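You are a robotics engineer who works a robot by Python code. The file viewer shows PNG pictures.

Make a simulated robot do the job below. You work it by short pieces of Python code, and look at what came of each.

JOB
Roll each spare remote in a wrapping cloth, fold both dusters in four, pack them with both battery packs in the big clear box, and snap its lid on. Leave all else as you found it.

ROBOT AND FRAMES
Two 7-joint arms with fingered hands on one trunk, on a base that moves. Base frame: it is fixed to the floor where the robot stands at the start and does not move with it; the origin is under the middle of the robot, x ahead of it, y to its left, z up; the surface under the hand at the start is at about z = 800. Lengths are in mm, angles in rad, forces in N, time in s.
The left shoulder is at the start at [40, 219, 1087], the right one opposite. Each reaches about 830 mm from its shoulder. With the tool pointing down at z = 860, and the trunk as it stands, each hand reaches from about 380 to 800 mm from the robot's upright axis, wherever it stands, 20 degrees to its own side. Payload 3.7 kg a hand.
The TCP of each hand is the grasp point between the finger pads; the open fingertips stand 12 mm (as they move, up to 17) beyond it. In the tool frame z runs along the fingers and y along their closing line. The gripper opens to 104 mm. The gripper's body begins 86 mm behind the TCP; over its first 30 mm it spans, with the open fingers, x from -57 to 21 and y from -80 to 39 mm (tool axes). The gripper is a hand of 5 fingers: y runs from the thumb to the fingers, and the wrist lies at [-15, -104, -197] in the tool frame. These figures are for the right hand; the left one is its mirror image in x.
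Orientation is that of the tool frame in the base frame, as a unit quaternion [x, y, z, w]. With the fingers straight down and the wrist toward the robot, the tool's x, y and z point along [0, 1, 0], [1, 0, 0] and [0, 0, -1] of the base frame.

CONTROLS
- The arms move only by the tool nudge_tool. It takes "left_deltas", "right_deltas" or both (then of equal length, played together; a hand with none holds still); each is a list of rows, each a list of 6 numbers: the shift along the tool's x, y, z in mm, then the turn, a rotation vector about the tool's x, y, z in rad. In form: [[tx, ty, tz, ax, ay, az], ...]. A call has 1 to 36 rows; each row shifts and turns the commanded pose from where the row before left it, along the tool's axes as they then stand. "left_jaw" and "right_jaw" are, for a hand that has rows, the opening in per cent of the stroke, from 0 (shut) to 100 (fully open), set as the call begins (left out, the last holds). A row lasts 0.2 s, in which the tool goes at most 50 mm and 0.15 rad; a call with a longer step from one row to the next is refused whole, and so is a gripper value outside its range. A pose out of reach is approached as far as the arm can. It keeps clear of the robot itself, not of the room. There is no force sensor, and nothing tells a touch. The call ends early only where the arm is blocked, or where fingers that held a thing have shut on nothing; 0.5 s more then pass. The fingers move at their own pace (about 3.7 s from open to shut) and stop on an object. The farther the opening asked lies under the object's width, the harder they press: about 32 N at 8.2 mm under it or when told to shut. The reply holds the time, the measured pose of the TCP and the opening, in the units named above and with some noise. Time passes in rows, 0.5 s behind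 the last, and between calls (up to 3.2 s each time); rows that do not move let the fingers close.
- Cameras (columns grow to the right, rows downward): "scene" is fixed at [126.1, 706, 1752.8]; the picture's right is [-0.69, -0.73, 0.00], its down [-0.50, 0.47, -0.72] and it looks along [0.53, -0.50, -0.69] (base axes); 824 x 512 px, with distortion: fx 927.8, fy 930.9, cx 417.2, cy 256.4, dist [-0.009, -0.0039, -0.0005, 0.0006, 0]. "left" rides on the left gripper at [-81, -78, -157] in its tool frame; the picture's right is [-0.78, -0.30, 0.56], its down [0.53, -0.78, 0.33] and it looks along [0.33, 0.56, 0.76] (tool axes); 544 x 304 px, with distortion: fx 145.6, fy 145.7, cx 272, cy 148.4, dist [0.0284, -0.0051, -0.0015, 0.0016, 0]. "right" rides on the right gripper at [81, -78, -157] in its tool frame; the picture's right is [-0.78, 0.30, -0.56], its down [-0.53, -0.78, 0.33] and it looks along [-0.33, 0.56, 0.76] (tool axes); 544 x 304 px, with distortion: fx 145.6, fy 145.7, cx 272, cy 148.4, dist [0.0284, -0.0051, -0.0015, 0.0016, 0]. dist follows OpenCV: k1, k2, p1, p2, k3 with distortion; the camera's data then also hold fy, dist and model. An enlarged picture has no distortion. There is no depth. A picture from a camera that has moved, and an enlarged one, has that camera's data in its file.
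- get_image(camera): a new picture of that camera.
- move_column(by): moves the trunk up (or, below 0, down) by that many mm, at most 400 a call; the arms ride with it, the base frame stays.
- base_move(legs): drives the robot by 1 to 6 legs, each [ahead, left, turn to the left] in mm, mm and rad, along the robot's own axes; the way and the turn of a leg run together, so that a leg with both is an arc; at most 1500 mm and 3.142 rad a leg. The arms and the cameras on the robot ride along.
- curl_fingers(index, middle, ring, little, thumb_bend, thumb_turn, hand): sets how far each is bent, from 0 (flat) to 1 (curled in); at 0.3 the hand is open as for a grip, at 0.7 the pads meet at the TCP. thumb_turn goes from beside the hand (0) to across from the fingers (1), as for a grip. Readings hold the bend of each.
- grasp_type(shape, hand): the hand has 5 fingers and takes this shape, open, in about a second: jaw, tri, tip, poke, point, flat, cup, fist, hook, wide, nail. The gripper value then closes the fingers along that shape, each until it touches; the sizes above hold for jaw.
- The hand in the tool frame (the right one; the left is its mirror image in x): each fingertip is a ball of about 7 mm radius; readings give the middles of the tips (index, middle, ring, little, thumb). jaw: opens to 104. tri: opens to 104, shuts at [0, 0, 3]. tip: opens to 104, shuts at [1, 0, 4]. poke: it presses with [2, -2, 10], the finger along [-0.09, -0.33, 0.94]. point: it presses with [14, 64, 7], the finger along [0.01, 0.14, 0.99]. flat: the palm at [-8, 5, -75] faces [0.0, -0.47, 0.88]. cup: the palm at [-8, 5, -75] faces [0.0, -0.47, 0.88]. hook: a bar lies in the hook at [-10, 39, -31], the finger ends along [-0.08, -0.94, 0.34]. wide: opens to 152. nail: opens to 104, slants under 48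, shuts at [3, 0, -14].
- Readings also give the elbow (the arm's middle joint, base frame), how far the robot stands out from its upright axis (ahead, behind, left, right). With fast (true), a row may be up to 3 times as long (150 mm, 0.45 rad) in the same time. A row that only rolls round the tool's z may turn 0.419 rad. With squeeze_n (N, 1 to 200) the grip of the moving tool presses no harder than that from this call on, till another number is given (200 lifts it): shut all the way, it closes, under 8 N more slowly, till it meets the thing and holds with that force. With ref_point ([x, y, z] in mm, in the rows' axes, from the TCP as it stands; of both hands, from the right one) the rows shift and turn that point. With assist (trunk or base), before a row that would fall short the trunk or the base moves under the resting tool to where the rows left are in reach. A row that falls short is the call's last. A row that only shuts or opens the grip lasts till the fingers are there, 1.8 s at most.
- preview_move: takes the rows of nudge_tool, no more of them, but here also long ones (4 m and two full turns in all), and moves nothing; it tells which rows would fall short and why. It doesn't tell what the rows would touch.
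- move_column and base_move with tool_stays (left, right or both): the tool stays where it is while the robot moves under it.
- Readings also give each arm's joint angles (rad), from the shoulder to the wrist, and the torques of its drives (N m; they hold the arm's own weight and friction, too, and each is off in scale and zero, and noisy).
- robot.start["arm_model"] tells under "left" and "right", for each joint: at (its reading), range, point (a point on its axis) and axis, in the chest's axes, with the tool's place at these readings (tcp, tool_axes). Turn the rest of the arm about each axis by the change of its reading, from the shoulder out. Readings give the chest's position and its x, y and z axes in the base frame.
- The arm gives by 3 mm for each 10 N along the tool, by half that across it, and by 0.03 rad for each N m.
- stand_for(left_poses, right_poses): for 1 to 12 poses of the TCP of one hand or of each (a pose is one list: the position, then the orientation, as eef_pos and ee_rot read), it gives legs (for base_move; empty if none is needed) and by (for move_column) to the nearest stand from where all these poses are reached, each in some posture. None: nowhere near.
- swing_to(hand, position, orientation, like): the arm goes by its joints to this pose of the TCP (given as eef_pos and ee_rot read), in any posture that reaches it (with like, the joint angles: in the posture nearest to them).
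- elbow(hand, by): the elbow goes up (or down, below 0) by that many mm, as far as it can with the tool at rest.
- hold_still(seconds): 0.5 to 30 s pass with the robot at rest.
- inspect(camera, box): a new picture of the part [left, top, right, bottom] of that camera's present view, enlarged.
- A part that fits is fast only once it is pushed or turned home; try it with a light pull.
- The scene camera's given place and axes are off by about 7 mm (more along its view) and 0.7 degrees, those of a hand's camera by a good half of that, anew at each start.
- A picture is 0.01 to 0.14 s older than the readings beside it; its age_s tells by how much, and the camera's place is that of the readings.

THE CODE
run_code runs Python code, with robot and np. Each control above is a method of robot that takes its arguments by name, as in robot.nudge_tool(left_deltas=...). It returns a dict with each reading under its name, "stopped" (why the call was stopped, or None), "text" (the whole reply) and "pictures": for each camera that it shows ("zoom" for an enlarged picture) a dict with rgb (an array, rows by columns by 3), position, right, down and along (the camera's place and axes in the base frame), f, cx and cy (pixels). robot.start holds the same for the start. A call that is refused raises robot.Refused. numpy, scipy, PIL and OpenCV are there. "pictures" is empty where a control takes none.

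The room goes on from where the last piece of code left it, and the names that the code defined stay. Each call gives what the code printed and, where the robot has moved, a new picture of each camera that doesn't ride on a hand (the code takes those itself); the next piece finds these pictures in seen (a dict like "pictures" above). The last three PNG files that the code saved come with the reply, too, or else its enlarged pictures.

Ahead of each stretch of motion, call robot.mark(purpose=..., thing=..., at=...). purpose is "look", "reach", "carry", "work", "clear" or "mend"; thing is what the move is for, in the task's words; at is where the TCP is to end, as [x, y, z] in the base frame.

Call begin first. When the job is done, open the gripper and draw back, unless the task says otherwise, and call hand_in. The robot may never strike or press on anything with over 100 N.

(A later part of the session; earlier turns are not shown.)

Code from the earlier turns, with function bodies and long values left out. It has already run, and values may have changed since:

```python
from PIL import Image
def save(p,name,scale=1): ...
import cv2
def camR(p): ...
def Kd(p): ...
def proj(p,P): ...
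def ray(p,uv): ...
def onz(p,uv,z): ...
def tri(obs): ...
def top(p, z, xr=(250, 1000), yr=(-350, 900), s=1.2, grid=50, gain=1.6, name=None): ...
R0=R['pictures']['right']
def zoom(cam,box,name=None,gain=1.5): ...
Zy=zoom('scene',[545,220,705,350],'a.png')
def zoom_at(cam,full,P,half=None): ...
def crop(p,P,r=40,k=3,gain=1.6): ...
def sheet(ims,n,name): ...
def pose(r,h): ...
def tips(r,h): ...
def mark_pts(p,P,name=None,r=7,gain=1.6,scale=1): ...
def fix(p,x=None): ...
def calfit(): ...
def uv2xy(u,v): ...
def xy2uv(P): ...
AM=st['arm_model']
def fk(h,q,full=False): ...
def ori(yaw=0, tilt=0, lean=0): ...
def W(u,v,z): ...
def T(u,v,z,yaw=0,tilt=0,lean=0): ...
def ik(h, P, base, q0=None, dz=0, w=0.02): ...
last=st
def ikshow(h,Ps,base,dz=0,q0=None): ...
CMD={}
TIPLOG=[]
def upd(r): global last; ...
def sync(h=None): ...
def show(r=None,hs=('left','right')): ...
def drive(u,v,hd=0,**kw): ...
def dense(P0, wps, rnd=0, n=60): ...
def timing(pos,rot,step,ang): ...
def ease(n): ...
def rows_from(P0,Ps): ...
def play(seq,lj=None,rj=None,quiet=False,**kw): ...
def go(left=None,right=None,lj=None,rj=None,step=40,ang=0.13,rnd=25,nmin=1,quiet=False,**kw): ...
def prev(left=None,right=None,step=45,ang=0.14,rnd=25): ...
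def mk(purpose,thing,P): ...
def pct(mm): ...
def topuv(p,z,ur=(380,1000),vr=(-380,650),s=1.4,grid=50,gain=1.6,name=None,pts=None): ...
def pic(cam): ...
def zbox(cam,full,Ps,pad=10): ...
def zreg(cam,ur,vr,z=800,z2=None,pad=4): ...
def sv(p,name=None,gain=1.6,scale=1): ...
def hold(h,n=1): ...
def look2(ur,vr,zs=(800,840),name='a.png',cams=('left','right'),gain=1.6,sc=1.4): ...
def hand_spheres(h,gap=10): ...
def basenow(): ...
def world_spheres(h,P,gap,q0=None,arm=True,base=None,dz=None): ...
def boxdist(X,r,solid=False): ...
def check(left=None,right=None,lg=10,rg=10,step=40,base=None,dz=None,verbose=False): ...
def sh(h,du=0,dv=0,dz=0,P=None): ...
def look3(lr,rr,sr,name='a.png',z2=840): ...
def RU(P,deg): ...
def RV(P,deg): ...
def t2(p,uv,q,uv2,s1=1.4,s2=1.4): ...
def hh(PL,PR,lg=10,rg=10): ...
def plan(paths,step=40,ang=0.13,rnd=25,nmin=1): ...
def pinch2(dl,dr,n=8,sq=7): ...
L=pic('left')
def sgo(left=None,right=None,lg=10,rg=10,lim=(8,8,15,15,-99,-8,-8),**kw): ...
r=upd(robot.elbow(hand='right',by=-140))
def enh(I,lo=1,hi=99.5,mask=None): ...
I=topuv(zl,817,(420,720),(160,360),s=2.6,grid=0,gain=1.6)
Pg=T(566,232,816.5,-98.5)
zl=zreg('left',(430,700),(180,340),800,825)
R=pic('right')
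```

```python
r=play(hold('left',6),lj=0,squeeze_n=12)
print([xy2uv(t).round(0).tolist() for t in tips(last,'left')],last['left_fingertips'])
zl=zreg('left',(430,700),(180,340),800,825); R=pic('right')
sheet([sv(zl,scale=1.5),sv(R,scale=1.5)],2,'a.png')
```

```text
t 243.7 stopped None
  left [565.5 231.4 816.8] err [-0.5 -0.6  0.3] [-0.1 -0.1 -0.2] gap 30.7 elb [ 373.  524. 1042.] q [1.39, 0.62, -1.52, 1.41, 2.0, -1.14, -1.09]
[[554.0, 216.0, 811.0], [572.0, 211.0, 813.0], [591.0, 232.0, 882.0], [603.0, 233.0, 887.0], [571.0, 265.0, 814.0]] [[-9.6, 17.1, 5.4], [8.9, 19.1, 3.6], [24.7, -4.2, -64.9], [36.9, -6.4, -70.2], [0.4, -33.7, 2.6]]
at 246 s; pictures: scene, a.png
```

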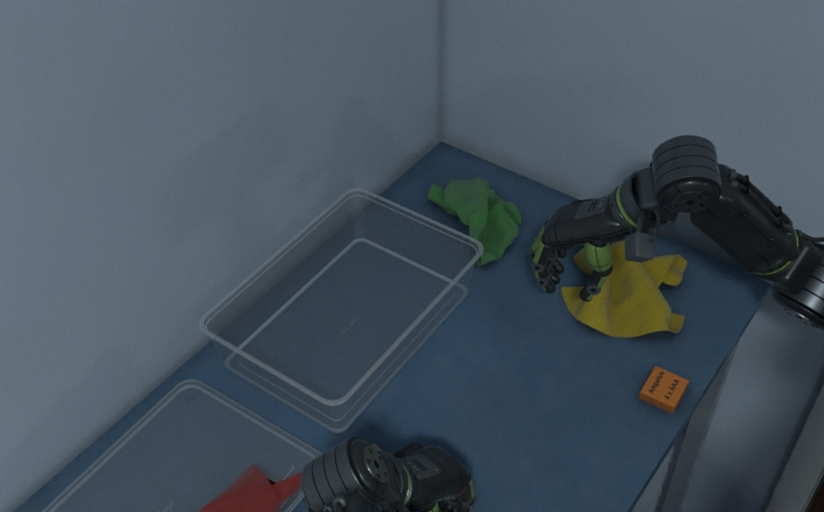

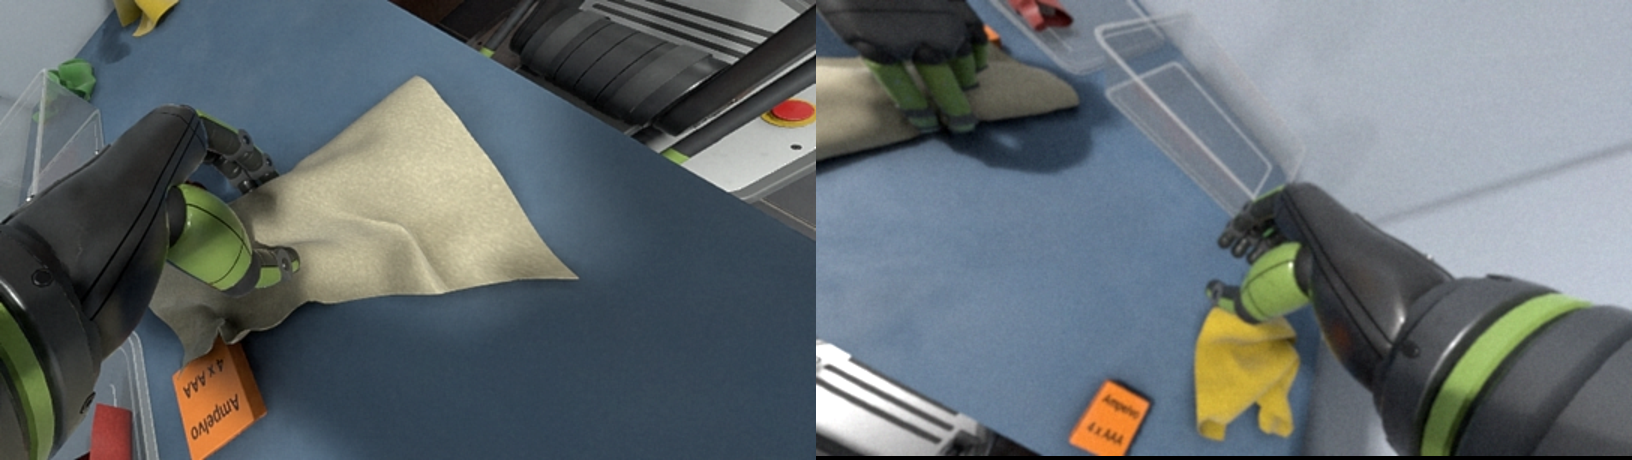

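```python
Pp=T(585,470,872,0,30)
mk('carry','black remote rolled in beige cloth',T(530,470,817))
sgo(left=[T(566,236,885,-98.5),T(575,340,905,-55,10),T(588,460,895,-3,28),Pp],lg=40,step=28,ang=.11)
print(last['left_fingertips'])
zl=zreg('left',(500,660),(330,610),800,880); 
sheet([sv(zl,scale=1.5),sv(pic('left'),scale=1.5)],2,'a.png')
```

```text
min: hands 225 box 105 wallR 66 wallB 328 table 63 ikL -0 ikR -0 rows [1, 2, 0, 0, 0, 12, 0] of 17
t 250.3 stopped None
  left [584.9 470.6 871.9] err [-0.1  0.6 -0.1] [ 0.3  0.3 -0.1] gap 29.6 elb [ 173.  663. 1061.] q [1.15, 1.41, -1.46, 2.14, 0.14, -0.74, 1.45]
[[-9.6, 17.1, 5.4], [8.3, 17.9, 4.2], [24.9, -3.4, -65.3], [36.9, -5.4, -71.8], [0.4, -33.7, 2.6]]
at 251 s; pictures: scene, a.png
```

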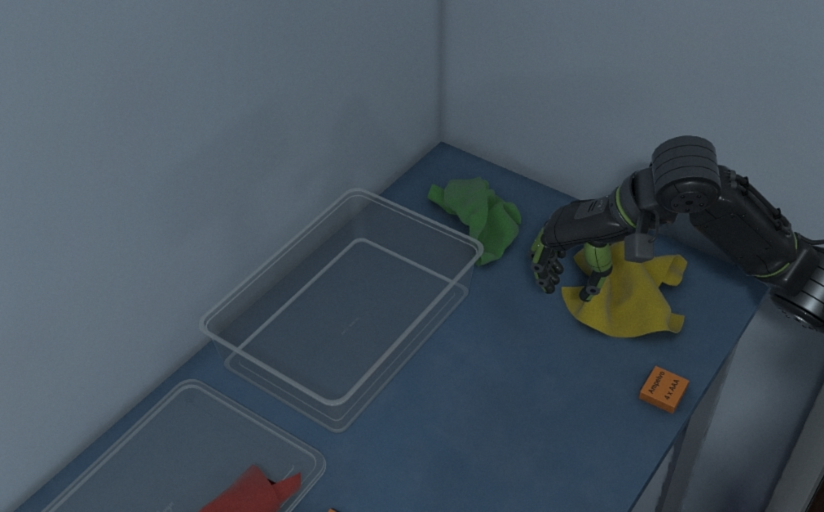

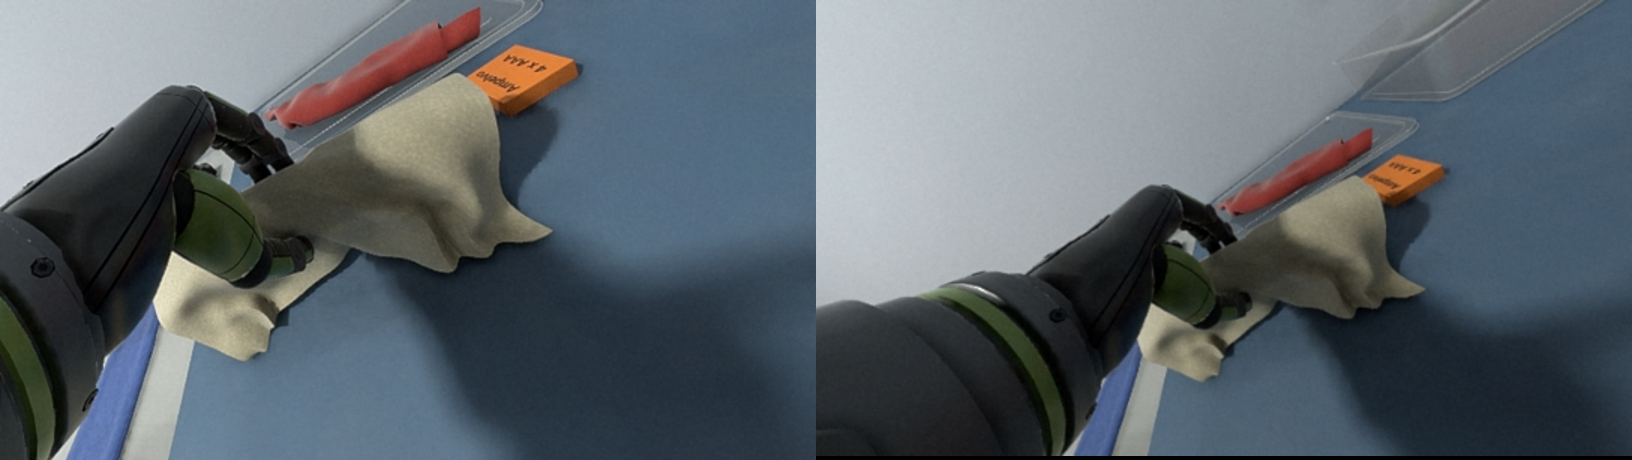

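```python
for q in [(551,231),(490,254),(452,271),(250,360),(165,325),(275,320)]:
    print(q,[xy2uv(onz(zl,np.array([q])/1.5,z)[0]).round(0).tolist() for z in (802,815,830)])
print([xy2uv(t).round(0).tolist() for t in tips(last,'left')])
R=pic('right'); sv(R,'a.png',scale=2)
```

```text
(551, 231) [[544.0, 361.0, 802.0], [536.0, 363.0, 815.0], [526.0, 365.0, 830.0]]
(490, 254) [[544.0, 388.0, 802.0], [536.0, 388.0, 815.0], [527.0, 388.0, 830.0]]
(452, 271) [[544.0, 408.0, 802.0], [536.0, 407.0, 815.0], [526.0, 405.0, 830.0]]
(250, 360) [[539.0, 548.0, 802.0], [531.0, 536.0, 815.0], [522.0, 521.0, 830.0]]
(165, 325) [[599.0, 663.0, 802.0], [586.0, 642.0, 815.0], [572.0, 617.0, 830.0]]
(275, 320) [[558.0, 527.0, 802.0], [549.0, 517.0, 815.0], [538.0, 504.0, 830.0]]
[[602.0, 461.0, 876.0], [602.0, 479.0, 877.0], [549.0, 495.0, 927.0], [544.0, 507.0, 932.0], [557.0, 471.0, 853.0]]
at 251 s; pictures: a.png
```

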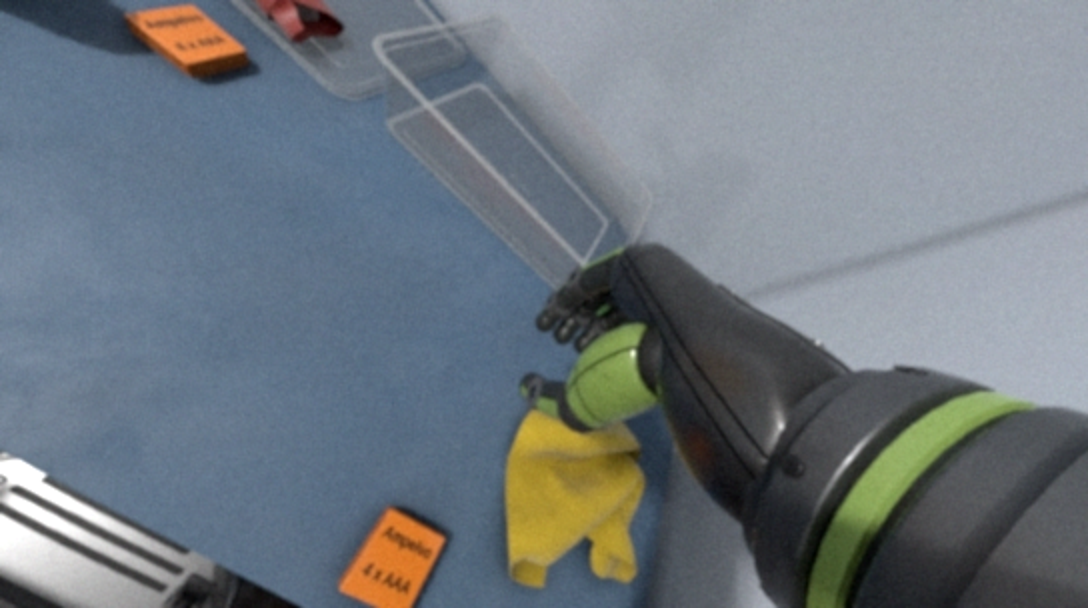

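```python
Pe=T(487,470,819,0,0)
sgo(left=[T(550,470,866,0,32),T(515,470,838,0,30),T(497,470,826,0,16),Pe],lg=40,step=14,ang=.08,rnd=10)
zl=zreg('left',(430,560),(330,610),800,830); 
sheet([sv(zl,scale=1.5),sv(pic('left'),scale=1.5)],2,'a.png')
```

```text
min: hands 369 box 132 wallR 68 wallB 342 table 41 ikL -0 ikR -0 rows [7, 0, 0, 0, 3, 3, 0] of 8
t 254.0 stopped None
  left [487.2 470.3 818.7] err [ 0.2  0.3 -0.3] [ 0.3  0.  -0.1] gap 29.6 elb [ 158.  667. 1069.] q [1.14, 1.46, -1.38, 2.21, 0.87, -0.98, 0.96]
at 254 s; pictures: scene, a.png
```

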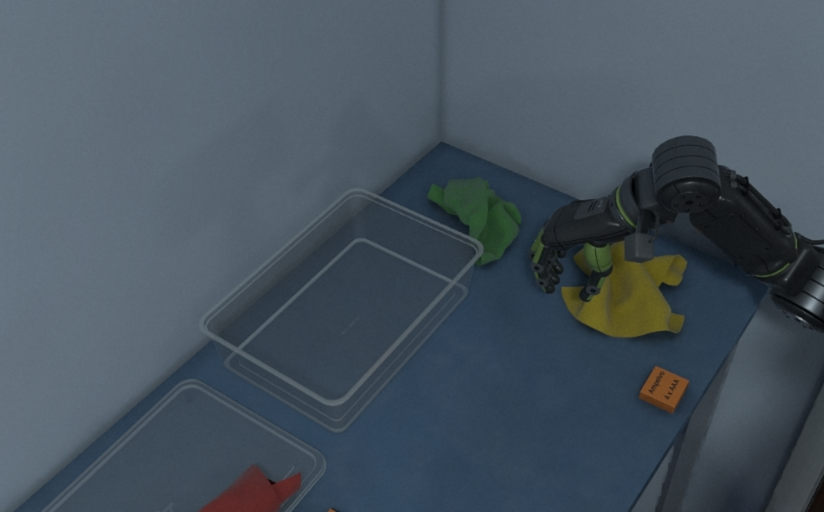

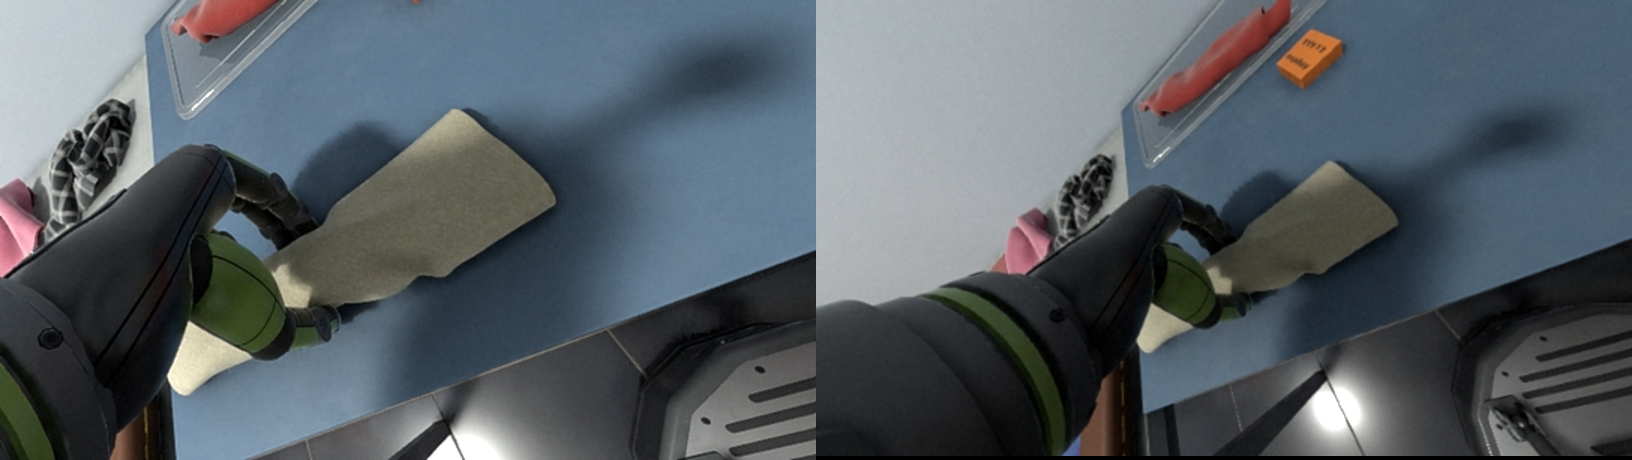

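```python
Yr=zreg('right',(440,680),(-350,-120),800,850); Zyf=fix(Zy)
print(xy2uv(Yr['position']),Yr['rgb'].shape,Yr['f'])
sv(Yr,'a.png',scale=2.6,gain=1.9)
```

```text
[ 488.43501906    1.81167241 1097.6       ] (307, 544, 3) 319.8
at 254 s; pictures: a.png
```

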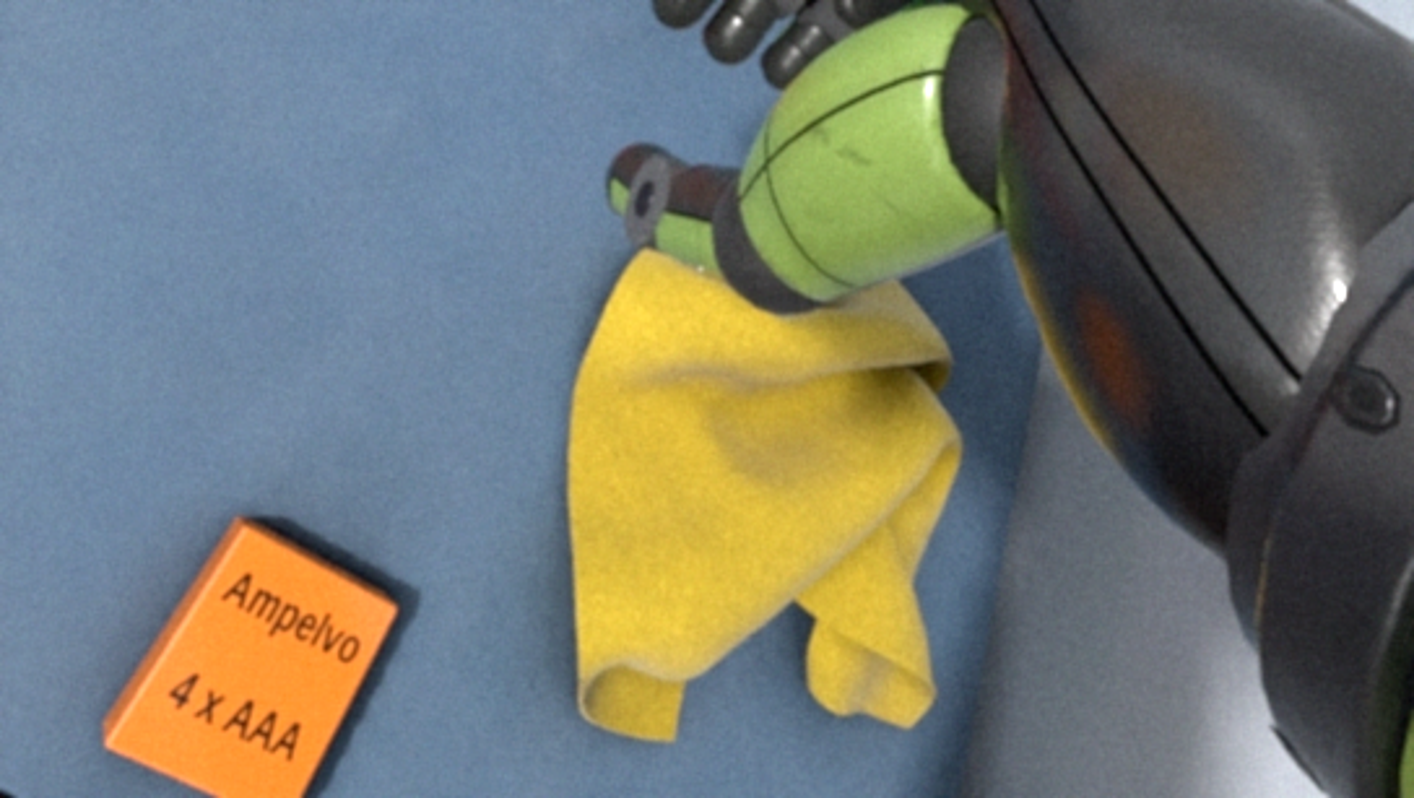

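```python
for nm in ('R0','R1','L','L0','L2','L3','R2','R3'):
    p=globals()[nm]; print(nm,xy2uv(p['position']).round(0),proj(p,np.array([W(560,-235,815)])).round(0))
def cropi(p,c,w,h,s=6,gain=1.9):
    l,t=int(c[0]-w/2),int(c[1]-h/2); I=sv(p,gain=gain).crop((l,t,l+w,t+h)).resize((w*s,h*s),Image.BICUBIC); return I,(l,t,s)
def cpx(c,q): return (c[0]+(q[0]+.5)/c[2]-.5,c[1]+(q[1]+.5)/c[2]-.5)
Yc=np.array([W(560,-235,815)])
I1,c1=cropi(R0,proj(R0,Yc)[0],110,100,7); I2,c2=cropi(L,proj(L,Yc)[0],110,100,7)
sheet([I1,I2],2,'a.png'); print(c1,c2)
```

```text
R0 [ 481. -131. 1163.] [[231. 186.]]
R1 [ 566.   92. 1162.] [[294. 268.]]
L [ 397.  279. 1003.] [[432.  58.]]
L0 [ 415.  208. 1133.] [[554. -39.]]
L2 [ 456.  297. 1014.] [[236.  56.]]
L3 [ 487.  236. 1006.] [[241.  59.]]
R2 [ 470. -125. 1068.] [[200. 329.]]
R3 [ 471. -125. 1068.] [[200. 330.]]
(176, 135, 7) (377, 8, 7)
at 254 s; pictures: a.png
```

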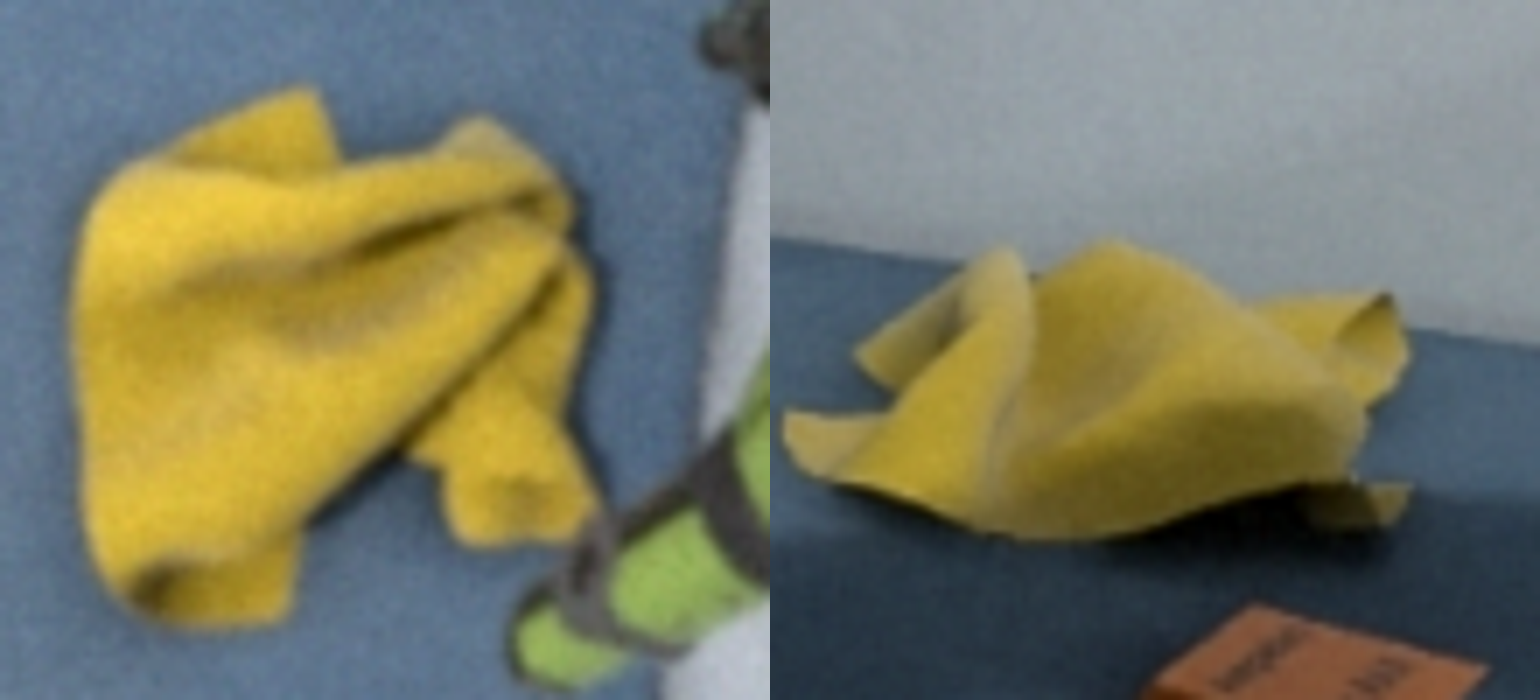

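```python
def tt(obs):
    X,e=tri(obs); return xy2uv(X).round(0).tolist(),np.round(e,1).tolist()
zy=lambda q:(Zyf,np.array(q)/1.5); r0=lambda q:(R0,cpx(c1,q)); l_=lambda q:(L,cpx(c2,(q[0]-770,q[1]))); yr=lambda q:(Yr,np.array(q)/2.6)
print('A',tt([zy((241,393)),r0((316,85)),l_((783,410))]))
print('B',tt([zy((312,218)),r0((485,113)),l_((853,355))]))
print('C',tt([zy((986,250)),l_((1410,335)),yr((908,728))]),tt([zy((986,250)),r0((578,540))]))
print('D',tt([zy((969,565)),r0((288,622)),l_((1412,484)),yr((675,742))]))
print('Dcurl',tt([zy((930,663)),l_((1392,527))]),tt([zy((875,651)),l_((1315,485))]))
print('ridge1',tt([zy((488,110)),l_((1005,247))]),'ridge2',tt([zy((608,114)),l_((1115,241))]))
print('edge',tt([zy((330,580)),l_((830,480))]),tt([zy((560,689)),l_((1010,535))]))
I=topuv(R0,815,(420,720),(-370,-60),s=2.5,grid=20,gain=1.8);J=topuv(Zyf,815,(420,720),(-370,-60),s=2.5,grid=20,gain=1.6)
sheet([I,J],2,'a.png')
```

```text
A ([648.0, -183.0, 798.0], [3.4, 3.0, 2.4])
B ([666.0, -251.0, 794.0], [3.2, 4.6, 3.2])
C ([524.0, -340.0, 795.0], [1.0, 4.1, 3.1]) ([519.0, -321.0, 814.0], [0.7, 0.7])
D ([480.0, -237.0, 796.0], [2.7, 2.7, 4.0, 3.0])
Dcurl ([476.0, -211.0, 790.0], [0.7, 0.7]) ([490.0, -195.0, 804.0], [4.2, 4.2])
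ridge1 ([638.0, -283.0, 824.0], [2.8, 2.8]) ridge2 ([612.0, -299.0, 824.0], [1.2, 1.2])
edge ([603.0, -151.0, 792.0], [1.6, 1.6]) ([544.0, -157.0, 787.0], [1.2, 1.2])
at 254 s; pictures: a.png
```

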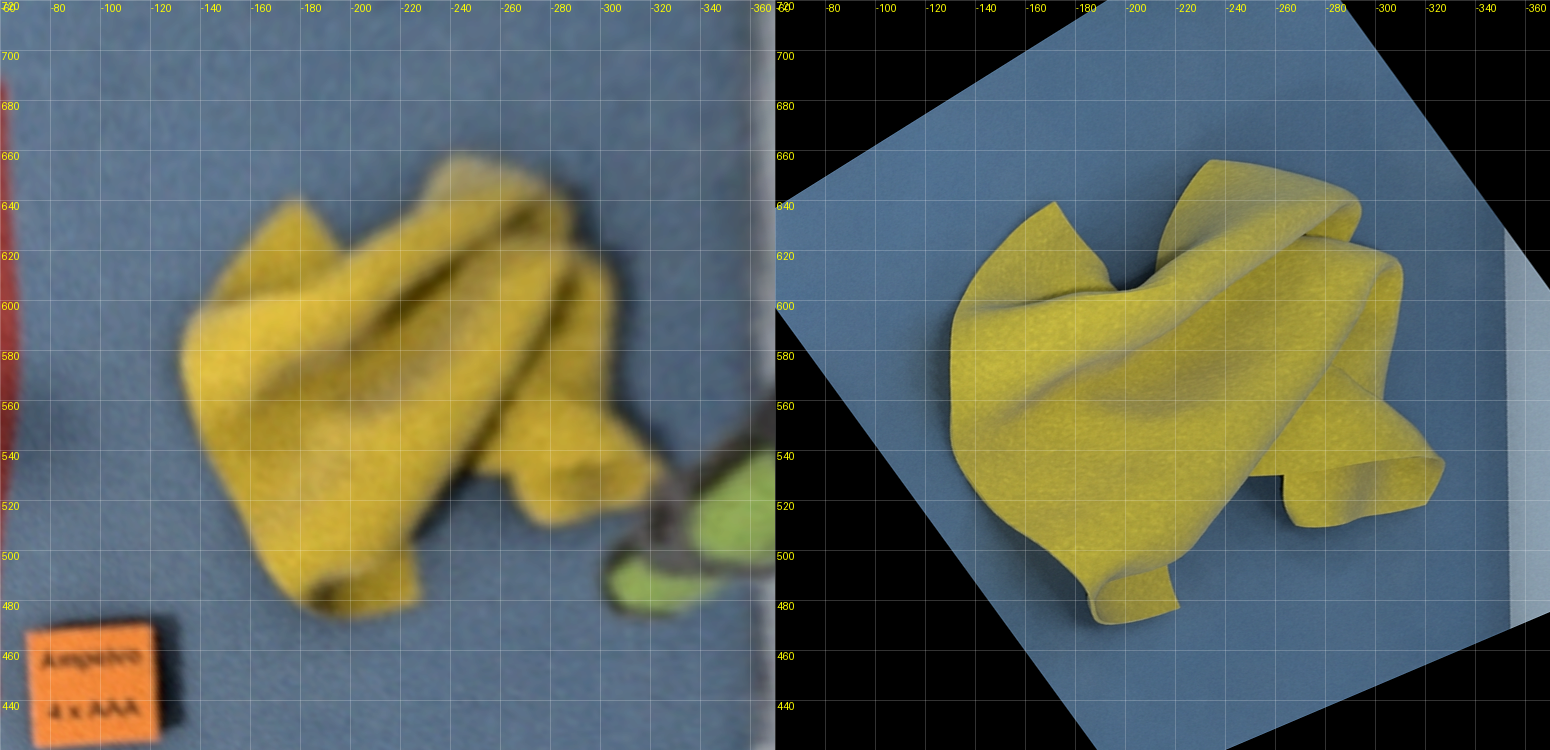

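```python
print(AM['right']['range'])
PA=T(608,-166,811,-25)
def ikq(h,Ps,base=None,dz=0):
    q=None
    for P in Ps:
        q,e,J=ik(h,P,base or basenow(),q,dz); print(xy2uv(P[0]).round(0),'err %.1f'%e,q.round(2).tolist(),'elb',J[3].round(0),'wr',J[5].round(0))
ikq('right',[T(600,-140,900,-15),PA,T(600,-150,950,-20,10),T(590,-50,1080,-15,30),T(560,90,1160,-10,45),T(560,90,1160,-10,20),T(560,90,1160,-10,0),T(560,75,1080,-30,30),T(560,75,1080,-30,0),T(500,75,930,-30,0),T(600,75,820,-30,0)])
ikq('left',[T(500,440,900,0),RU(T(540,300,940,0),-40),RU(T(560,160,920,0),-70),RU(T(560,265,1080,0,20),-25),RU(T(500,265,930,0),-25),RU(T(600,265,820,0),-25)])
prev(right=[T(600,-140,900,-15),PA])
for sh_ in ('tri','tip','jaw'):
    L_=[(round(g),np.array(t)[[0,1,4]].round(1).tolist()) for h,s,g,t,b in TIPLOG if s==sh_ and h=='right']
    seen_=set()
    for g,t in L_:
        if g not in seen_: seen_.add(g); print(sh_,g,t)
```

```text
[[-1.15192, 2.96706], [-0.40143, 2.56563], [-2.56563, 2.56563], [0.03491, 2.51327], [-2.86234, 2.86234], [-2.00713, 2.00713], [-3.00197, 3.00197]]
[ 600. -140.  900.] err 0.0 [0.8, 0.62, -0.43, 1.9, 0.5, -1.83, 0.72] elb [ 310. -266.  917.] wr [ 495. -127. 1097.]
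[ 608. -166.  811.] err 0.0 [0.62, 0.62, -0.45, 1.81, 0.34, -1.66, 0.85] elb [ 276. -267.  884.] wr [ 507. -135. 1008.]
[ 600. -150.  950.] err 0.0 [0.84, 0.64, -0.43, 2.01, 0.39, -1.87, 0.79] elb [ 314. -272.  928.] wr [ 466. -117. 1126.]
[ 590.  -50. 1080.] err 0.0 [1.22, 0.51, -0.72, 2.16, 0.27, -2.01, 0.93] elb [ 379. -233. 1004.] wr [ 403.  -16. 1199.]
[ 560.   90. 1160.] err 0.0 [1.86, 0.33, -1.34, 2.09, 0.49, -2.01, 1.49] elb [ 401. -172. 1179.] wr [ 347.  112. 1226.]
[ 560.   90. 1160.] err 0.0 [1.87, 0.29, -1.14, 1.8, 0.9, -2.01, 1.35] elb [ 402. -162. 1186.] wr [ 394.  104. 1310.]
[ 560.   90. 1160.] err 0.0 [1.92, 0.25, -1.12, 1.49, 1.19, -2.01, 1.24] elb [ 399. -149. 1201.] wr [ 455.   93. 1357.]
[ 560.   75. 1080.] err 0.0 [2.08, 0.2, -1.71, 1.9, 1.02, -2.01, 1.98] elb [ 384. -134. 1239.] wr [ 389.  157. 1199.]
[ 560.   75. 1080.] err 0.0 [2.0, 0.3, -1.49, 1.62, 1.35, -1.91, 1.73] elb [ 389. -163. 1217.] wr [ 462.  114. 1277.]
[500.  75. 930.] err 0.0 [1.76, 0.35, -1.63, 2.02, 1.2, -1.86, 2.12] elb [ 408. -179. 1144.] wr [ 402.  114. 1127.]
[600.  75. 820.] err 0.0 [1.58, 0.28, -1.81, 1.63, 0.95, -1.56, 1.95] elb [ 419. -159. 1085.] wr [ 502.  114. 1017.]
[500. 440. 900.] err 0.0 [1.31, 1.39, -1.26, 2.23, 1.08, -1.22, 0.9] elb [ 184.  658. 1075.] wr [ 396.  455. 1097.]
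[540. 300. 940.] err 0.0 [1.21, 1.23, -1.17, 2.1, 1.34, -0.78, 1.14] elb [ 226.  642. 1052.] wr [ 436.  438. 1081.]
[560. 160. 920.] err 0.0 [0.78, 0.85, -0.97, 1.99, 0.97, -0.43, 1.49] elb [272. 577. 939.] wr [456. 350. 973.]
[ 560.  265. 1080.] err 0.0 [1.45, 0.91, -0.96, 2.21, 0.96, -1.41, 1.43] elb [ 315.  591. 1075.] wr [ 394.  342. 1209.]
[500. 265. 930.] err 0.0 [1.18, 1.06, -1.07, 2.3, 1.06, -1.21, 1.36] elb [ 269.  618. 1033.] wr [ 396.  362. 1102.]
[600. 265. 820.] err 0.0 [1.04, 0.87, -1.19, 1.85, 0.9, -0.93, 1.16] elb [300. 581. 984.] wr [496. 362. 992.]
7 rows: every row is in reach
right fingertips at the last pose, as now bent (base frame): [[651.0, -57.0, 807.0], [646.0, -73.0, 806.0], [642.0, -89.0, 809.0], [641.0, -104.0, 822.0], [608.0, -52.0, 807.0]]
jaw 104 [[5.7, 58.4, 2.6], [-11.0, 58.8, 3.2], [0.5, -58.5, 1.8]]
jaw 30 [[5.4, 22.4, 4.3], [-11.0, 23.0, 3.5], [0.3, -21.9, 3.4]]
jaw 26 [[6.2, 18.4, 3.8], [-10.9, 19.4, 2.8], [-0.7, -20.4, 2.7]]
jaw 0 [[6.9, 5.5, 5.2], [-10.8, 1.6, 4.0], [-0.3, -5.4, 3.6]]
jaw 46 [[6.6, 28.9, 4.2], [-11.1, 29.8, 3.8], [-0.5, -30.8, 3.0]]
jaw 33 [[6.2, 23.9, 4.3], [-11.6, 23.1, 3.8], [0.3, -26.3, 3.0]]
jaw 39 [[6.4, 27.2, 3.9], [-11.0, 26.0, 4.4], [1.1, -27.6, 3.2]]
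jaw 45 [[6.1, 30.5, 3.6], [-10.6, 30.4, 3.7], [0.1, -30.6, 3.2]]
jaw 43 [[6.0, 28.1, 3.9], [-11.2, 28.1, 5.0], [-0.2, -29.9, 2.9]]
jaw 42 [[6.1, 29.1, 4.6], [-10.8, 28.2, 3.8], [0.0, -29.9, 3.1]]
jaw 44 [[6.1, 29.1, 4.6], [-10.8, 28.2, 3.8], [0.0, -29.9, 3.1]]
jaw 29 [[6.3, 22.3, 3.8], [-10.5, 22.2, 4.0], [-0.2, -23.3, 3.4]]
jaw 41 [[5.4, 29.0, 4.1], [-11.1, 28.6, 3.6], [0.5, -29.8, 2.8]]
at 254 s; pictures: scene
```

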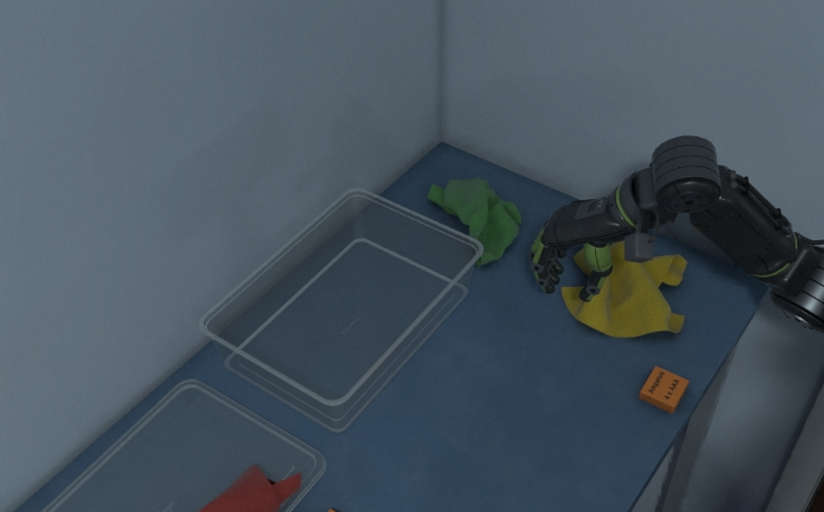

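```python
mk('clear','black remote rolled in beige cloth',sh('left',-5,0,60))
play({'left':[sh('left',-1.2*k,0,0.3*k) for k in range(1,6)]},lj=pct(60),quiet=True)
Lw=[sh('left',0,0,50),RU(T(520,400,915,0),-20),RU(T(550,300,920,0),-50)]
Rw=[T(586,-85,925,2),T(600,-140,885,-18),T(607,-163,852,-25)]
mk('reach','yellow duster',PA)
sgo(left=Lw,right=Rw,rj=pct(44),lg=60,rg=44,step=32)
Yr2=zreg('right',(560,670),(-230,-120),800,830); Yl2=zreg('left',(440,680),(-350,-120),800,850); Ys2=zreg('scene',(440,680),(-350,-120),800,850)
sheet([sv(Yr2,scale=1.4),sv(Yl2,scale=1.4),sv(Ys2,scale=.92),sv(pic('left'),scale=1.4)],2,'a.png')
topuv(Yr2,803,(540,680),(-240,-100),s=5,grid=10,gain=1.8,name='b.png',pts=[xy2uv(t) for t in tips(last,'right')])
```

```text
min: hands 332 box 87 wallR 49 wallB 316 table 66 ikL -0 ikR -0 rows [9, 4, 9, 9, 0, 1, 2] of 10
t 258.1 stopped None
  left [549.7 300.4 919. ] err [-0.3  0.4 -1. ] [ 0.1  0.3 -0.1] gap 60.7 elb [ 220.  649. 1050.] q [1.19, 1.25, -1.31, 2.03, 1.47, -0.51, 1.05]
  right [ 608.  -163.   850.6] err [ 1.   0.  -1.4] [ 0.1 -0.1 -0. ] gap 44.0 elb [ 291. -276.  910.] q [0.71, 0.68, -0.48, 1.85, 0.42, -1.74, 0.88]
at 258 s; pictures: scene, a.png, b.png
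```

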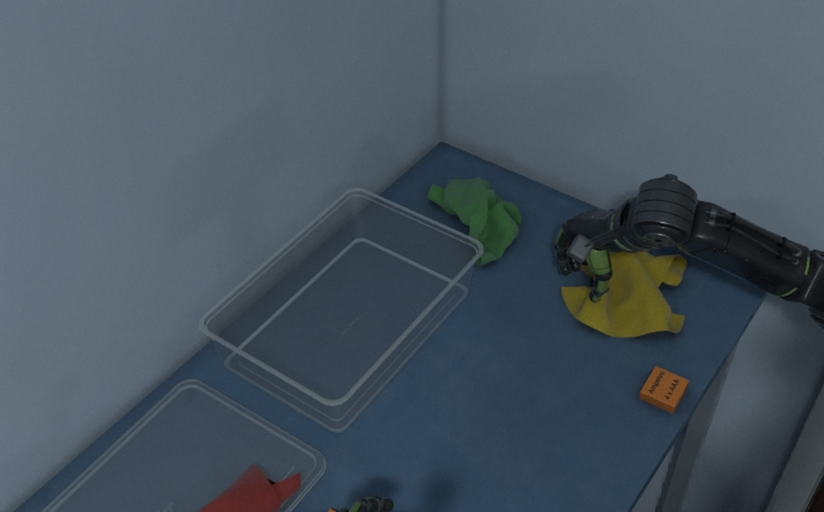

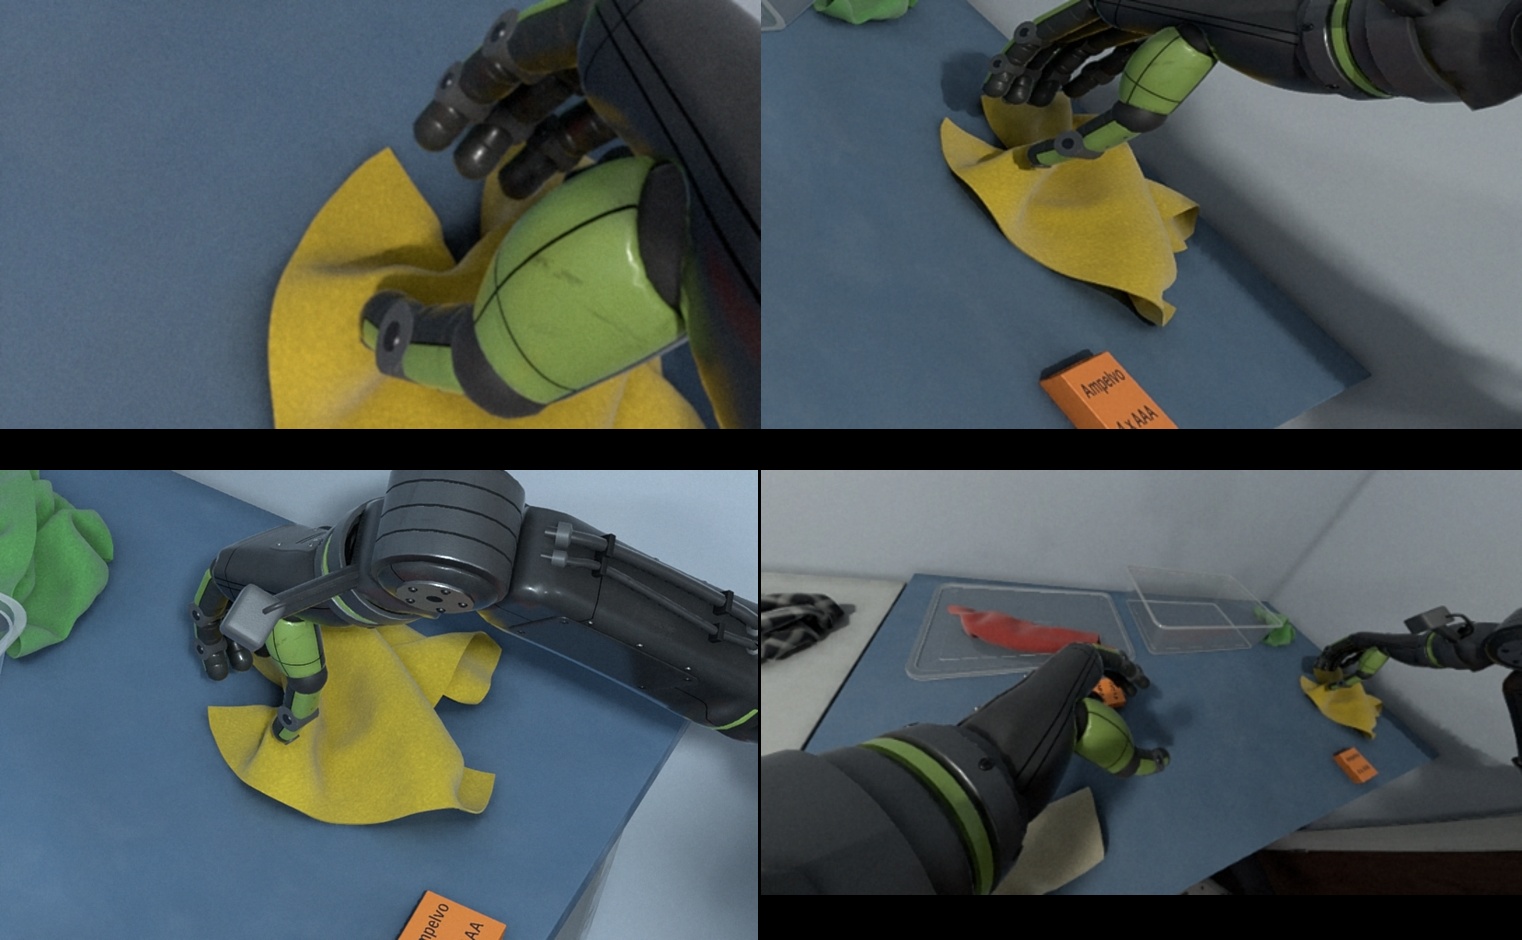

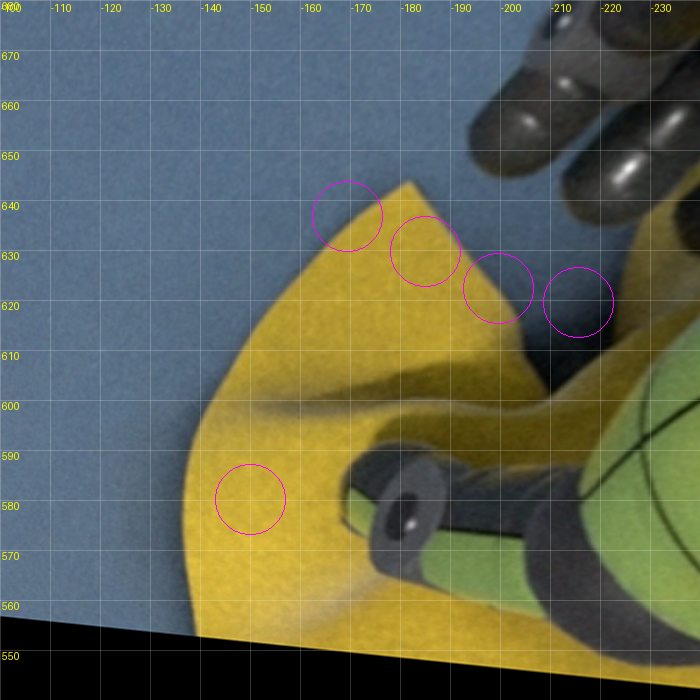

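```python
print(t2(Yl2,(946-761,118),Yr2,(389,148)),t2(Ys2,(208,706-470),Yr2,(389,148),.92,1.4))
PA=T(604.5,-172,811.2,-25)
print([xy2uv(PA[0]+PA[1].apply(t)).round(0).tolist() for t in ([6,26,4],[-11,26,4],[0,-27,3])])
sgo(right=[T(604.5,-172,825,-25),PA],rj=pct(38),rg=38,step=12,nmin=5,rnd=8)
z1=zreg('right',(560,670),(-230,-120),800,830); z2=zreg('left',(540,680),(-260,-120),800,850)
sheet([sv(z1,scale=1.4),sv(z2,scale=1.4)],2,'a.png')
```

```text
(array([ 645., -188.,  794.]), np.float64(1.1)) (array([ 643., -181.,  805.]), np.float64(0.5))
[[631.0, -178.0, 807.0], [623.0, -193.0, 807.0], [580.0, -161.0, 808.0]]
min: hands 333 box 101 wallR 33 wallB 319 table 38 ikL -0 ikR -0 rows [1, 0, 1, 0, 1, 0, 1] of 2
t 259.4 stopped None
  right [ 605.8 -172.   811.4] err [ 1.3 -0.   0.2] [-0.1 -0.1 -0. ] gap 39.2 elb [ 272. -280.  896.] q [0.62, 0.7, -0.48, 1.83, 0.39, -1.63, 0.89]
at 259 s; pictures: scene, a.png
```

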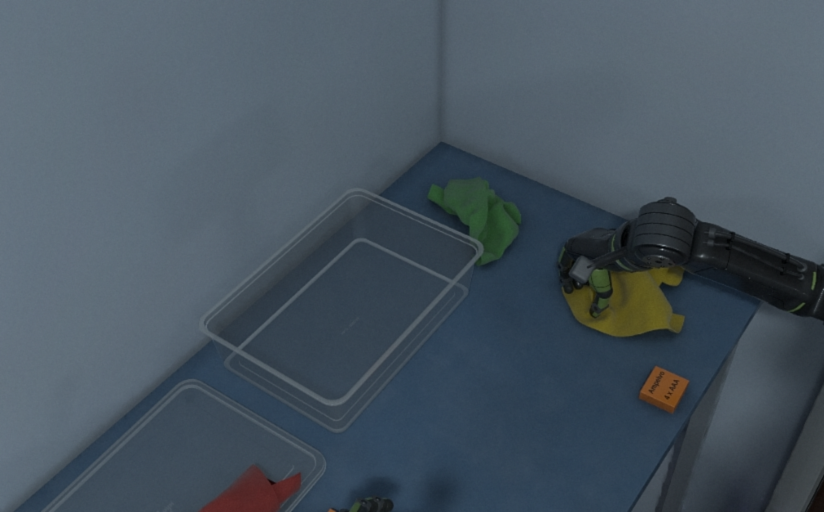

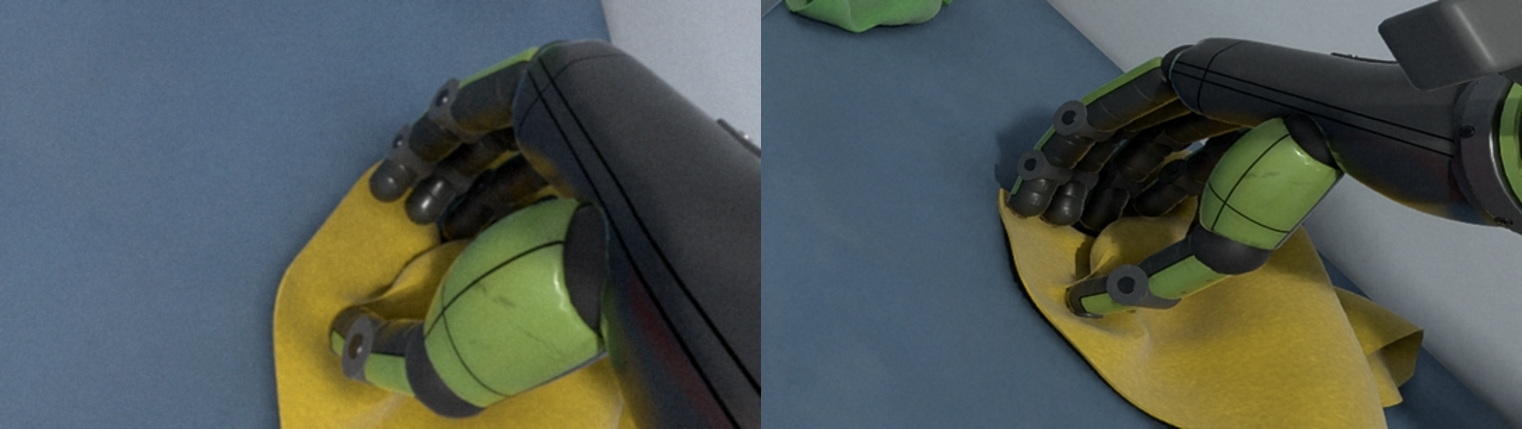

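```python
pinch2(None,(0,0,-0.6),n=7,sq=7)
z1=zreg('right',(560,670),(-230,-120),800,830); z2=zreg('left',(540,680),(-260,-120),800,850)
sheet([sv(z1,scale=1.4),sv(z2,scale=1.4)],2,'a.png')
```

```text
t 263.2 stopped None
  right [ 605.4 -171.3  813. ] err [0.9 0.7 2.4] [-0.1 -0.1 -0. ] gap 0.0 elb [ 271. -280.  897.] q [0.62, 0.7, -0.48, 1.83, 0.39, -1.63, 0.89]
right sep [15.8 14.5] [[5.6, 6.1, 5.1], [-11.0, 4.8, 5.9], [-0.3, -9.7, 5.1]]
at 263 s; pictures: scene, a.png
```

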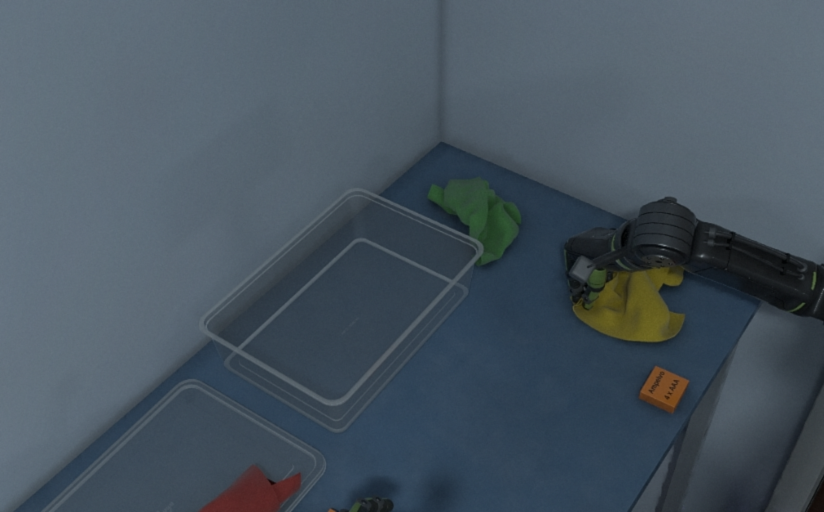

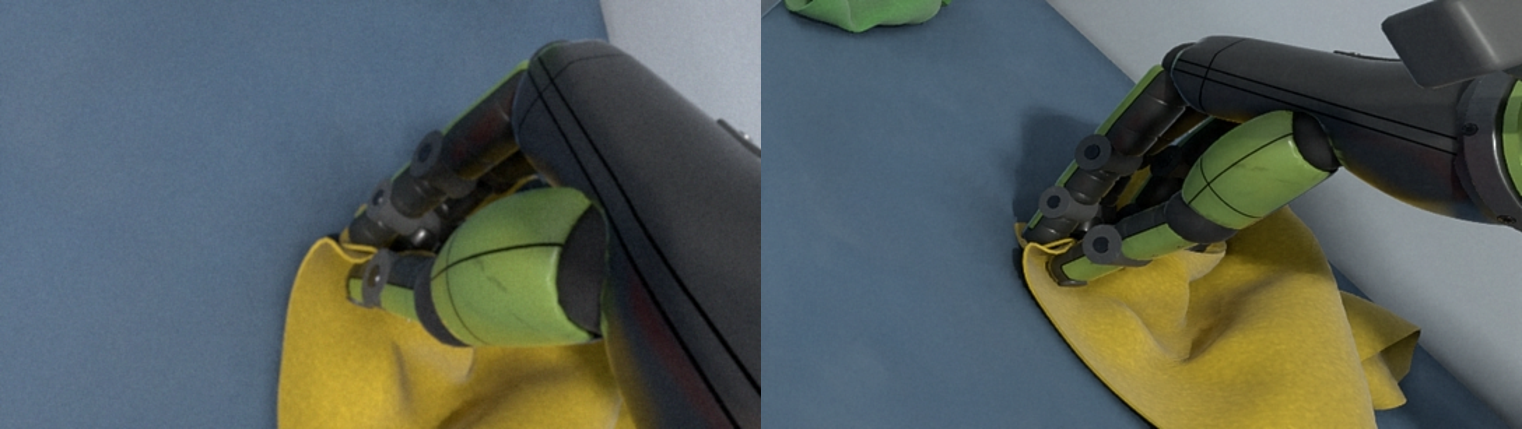

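```python
Ph=T(575,70,1160,-20,20)
mk('carry','yellow duster',Ph)
r=upd(robot.move_column(by=150)); sync(); show(); print(last['chest position'])
Rw=[T(600,-110,1040,-25,8),Ph]
check(right=Rw,lg=60); prev(right=Rw)
print(np.array(last['right_fingertips'])[[0,1,4]])
```

```text
t 265.6 stopped None
  left [ 550.3  300.8 1063.6] err [0. 0. 0.] [0. 0. 0.] gap 60.7 elb [ 219.  649. 1197.] q [1.21, 1.25, -1.33, 2.03, 1.47, -0.5, 1.05]
  right [ 606.1 -171.8  954.1] err [0. 0. 0.] [0. 0. 0.] gap 0.0 elb [ 269. -283. 1042.] q [0.62, 0.7, -0.49, 1.83, 0.4, -1.62, 0.91]
[47.9, 144.6, 1233.1]
min: hands 142 box 136 wallR 37 wallB 327 table 196 ikL -0 ikR -0 rows [9, 0, 0, 0, 0, 0, 5] of 10
9 rows: every row is in reach
right fingertips at the last pose, as now bent (base frame): [[562.0, 173.0, 1158.0], [558.0, 157.0, 1157.0], [549.0, 142.0, 1160.0], [544.0, 127.0, 1172.0], [547.0, 169.0, 1153.0]]
[[  5.6   6.1   5.1]
 [-11.    4.8   5.9]
 [ -0.7  -7.8   5.5]]
at 266 s; pictures: scene
```

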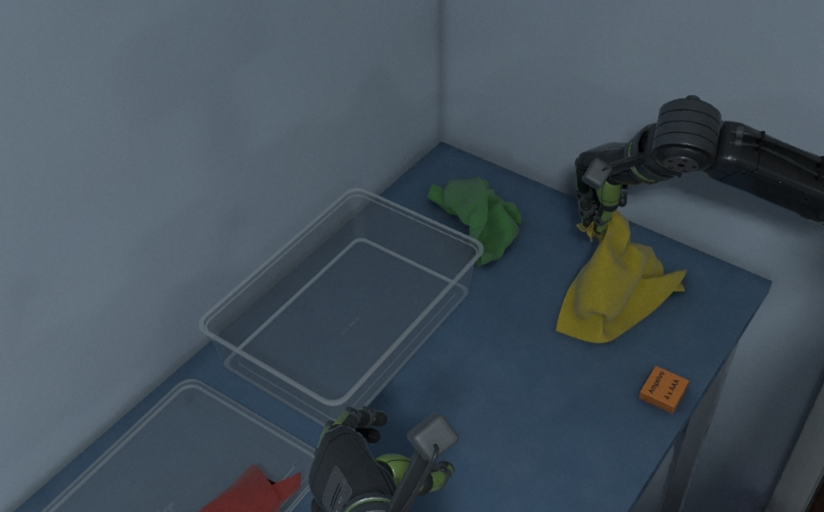

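```python
Ph=T(575,60,1140,-20,20)
Rw=[T(600,-120,1060,-25,8),Ph]; Lw=[RU(T(555,300,1010,0),-58),RU(T(560,290,950,0),-65)]
sgo(left=Lw,right=Rw,lj=pct(40),lg=60,step=28)
def views(ur,vr,z0,z1,name='a.png',g=1.7):
    o={c[0]:zreg(c,ur,vr,z0,z1) for c in ('left','right','scene')}
    sheet([sv(o['l'],scale=1.4,gain=g),sv(o['r'],scale=1.4,gain=g),sv(o['s'],scale=.92,gain=g),sv(pic('left'),scale=1.4,gain=g)],2,name); return o
o=views((480,670),(-40,160),800,1150)
print(np.array(last['right_fingertips'])[[0,1,4]])
```

```text
min: hands 234 box 138 wallR 36 wallB 327 table 127 ikL -0 ikR -0 rows [9, 0, 0, 0, 9, 3, 5] of 10
t 268.9 stopped None
  left [560.4 289.5 950.6] err [ 0.4 -0.5  0.6] [ 0.  -0.3 -0. ] gap 40.0 elb [ 211.  621. 1096.] q [0.58, 1.05, -0.98, 1.75, 2.2, -0.28, 0.1]
  right [ 574.9   59.8 1140.7] err [-0.1 -0.2  0.7] [ 0.5 -0.1 -0.1] gap 0.0 elb [ 412. -187. 1239.] q [1.57, 0.4, -1.37, 2.02, 0.65, -2.02, 1.65]
[[  5.6   6.1   5.1]
 [-11.    4.8   5.9]
 [ -0.7  -7.8   5.5]]
at 272 s; pictures: scene, a.png
```

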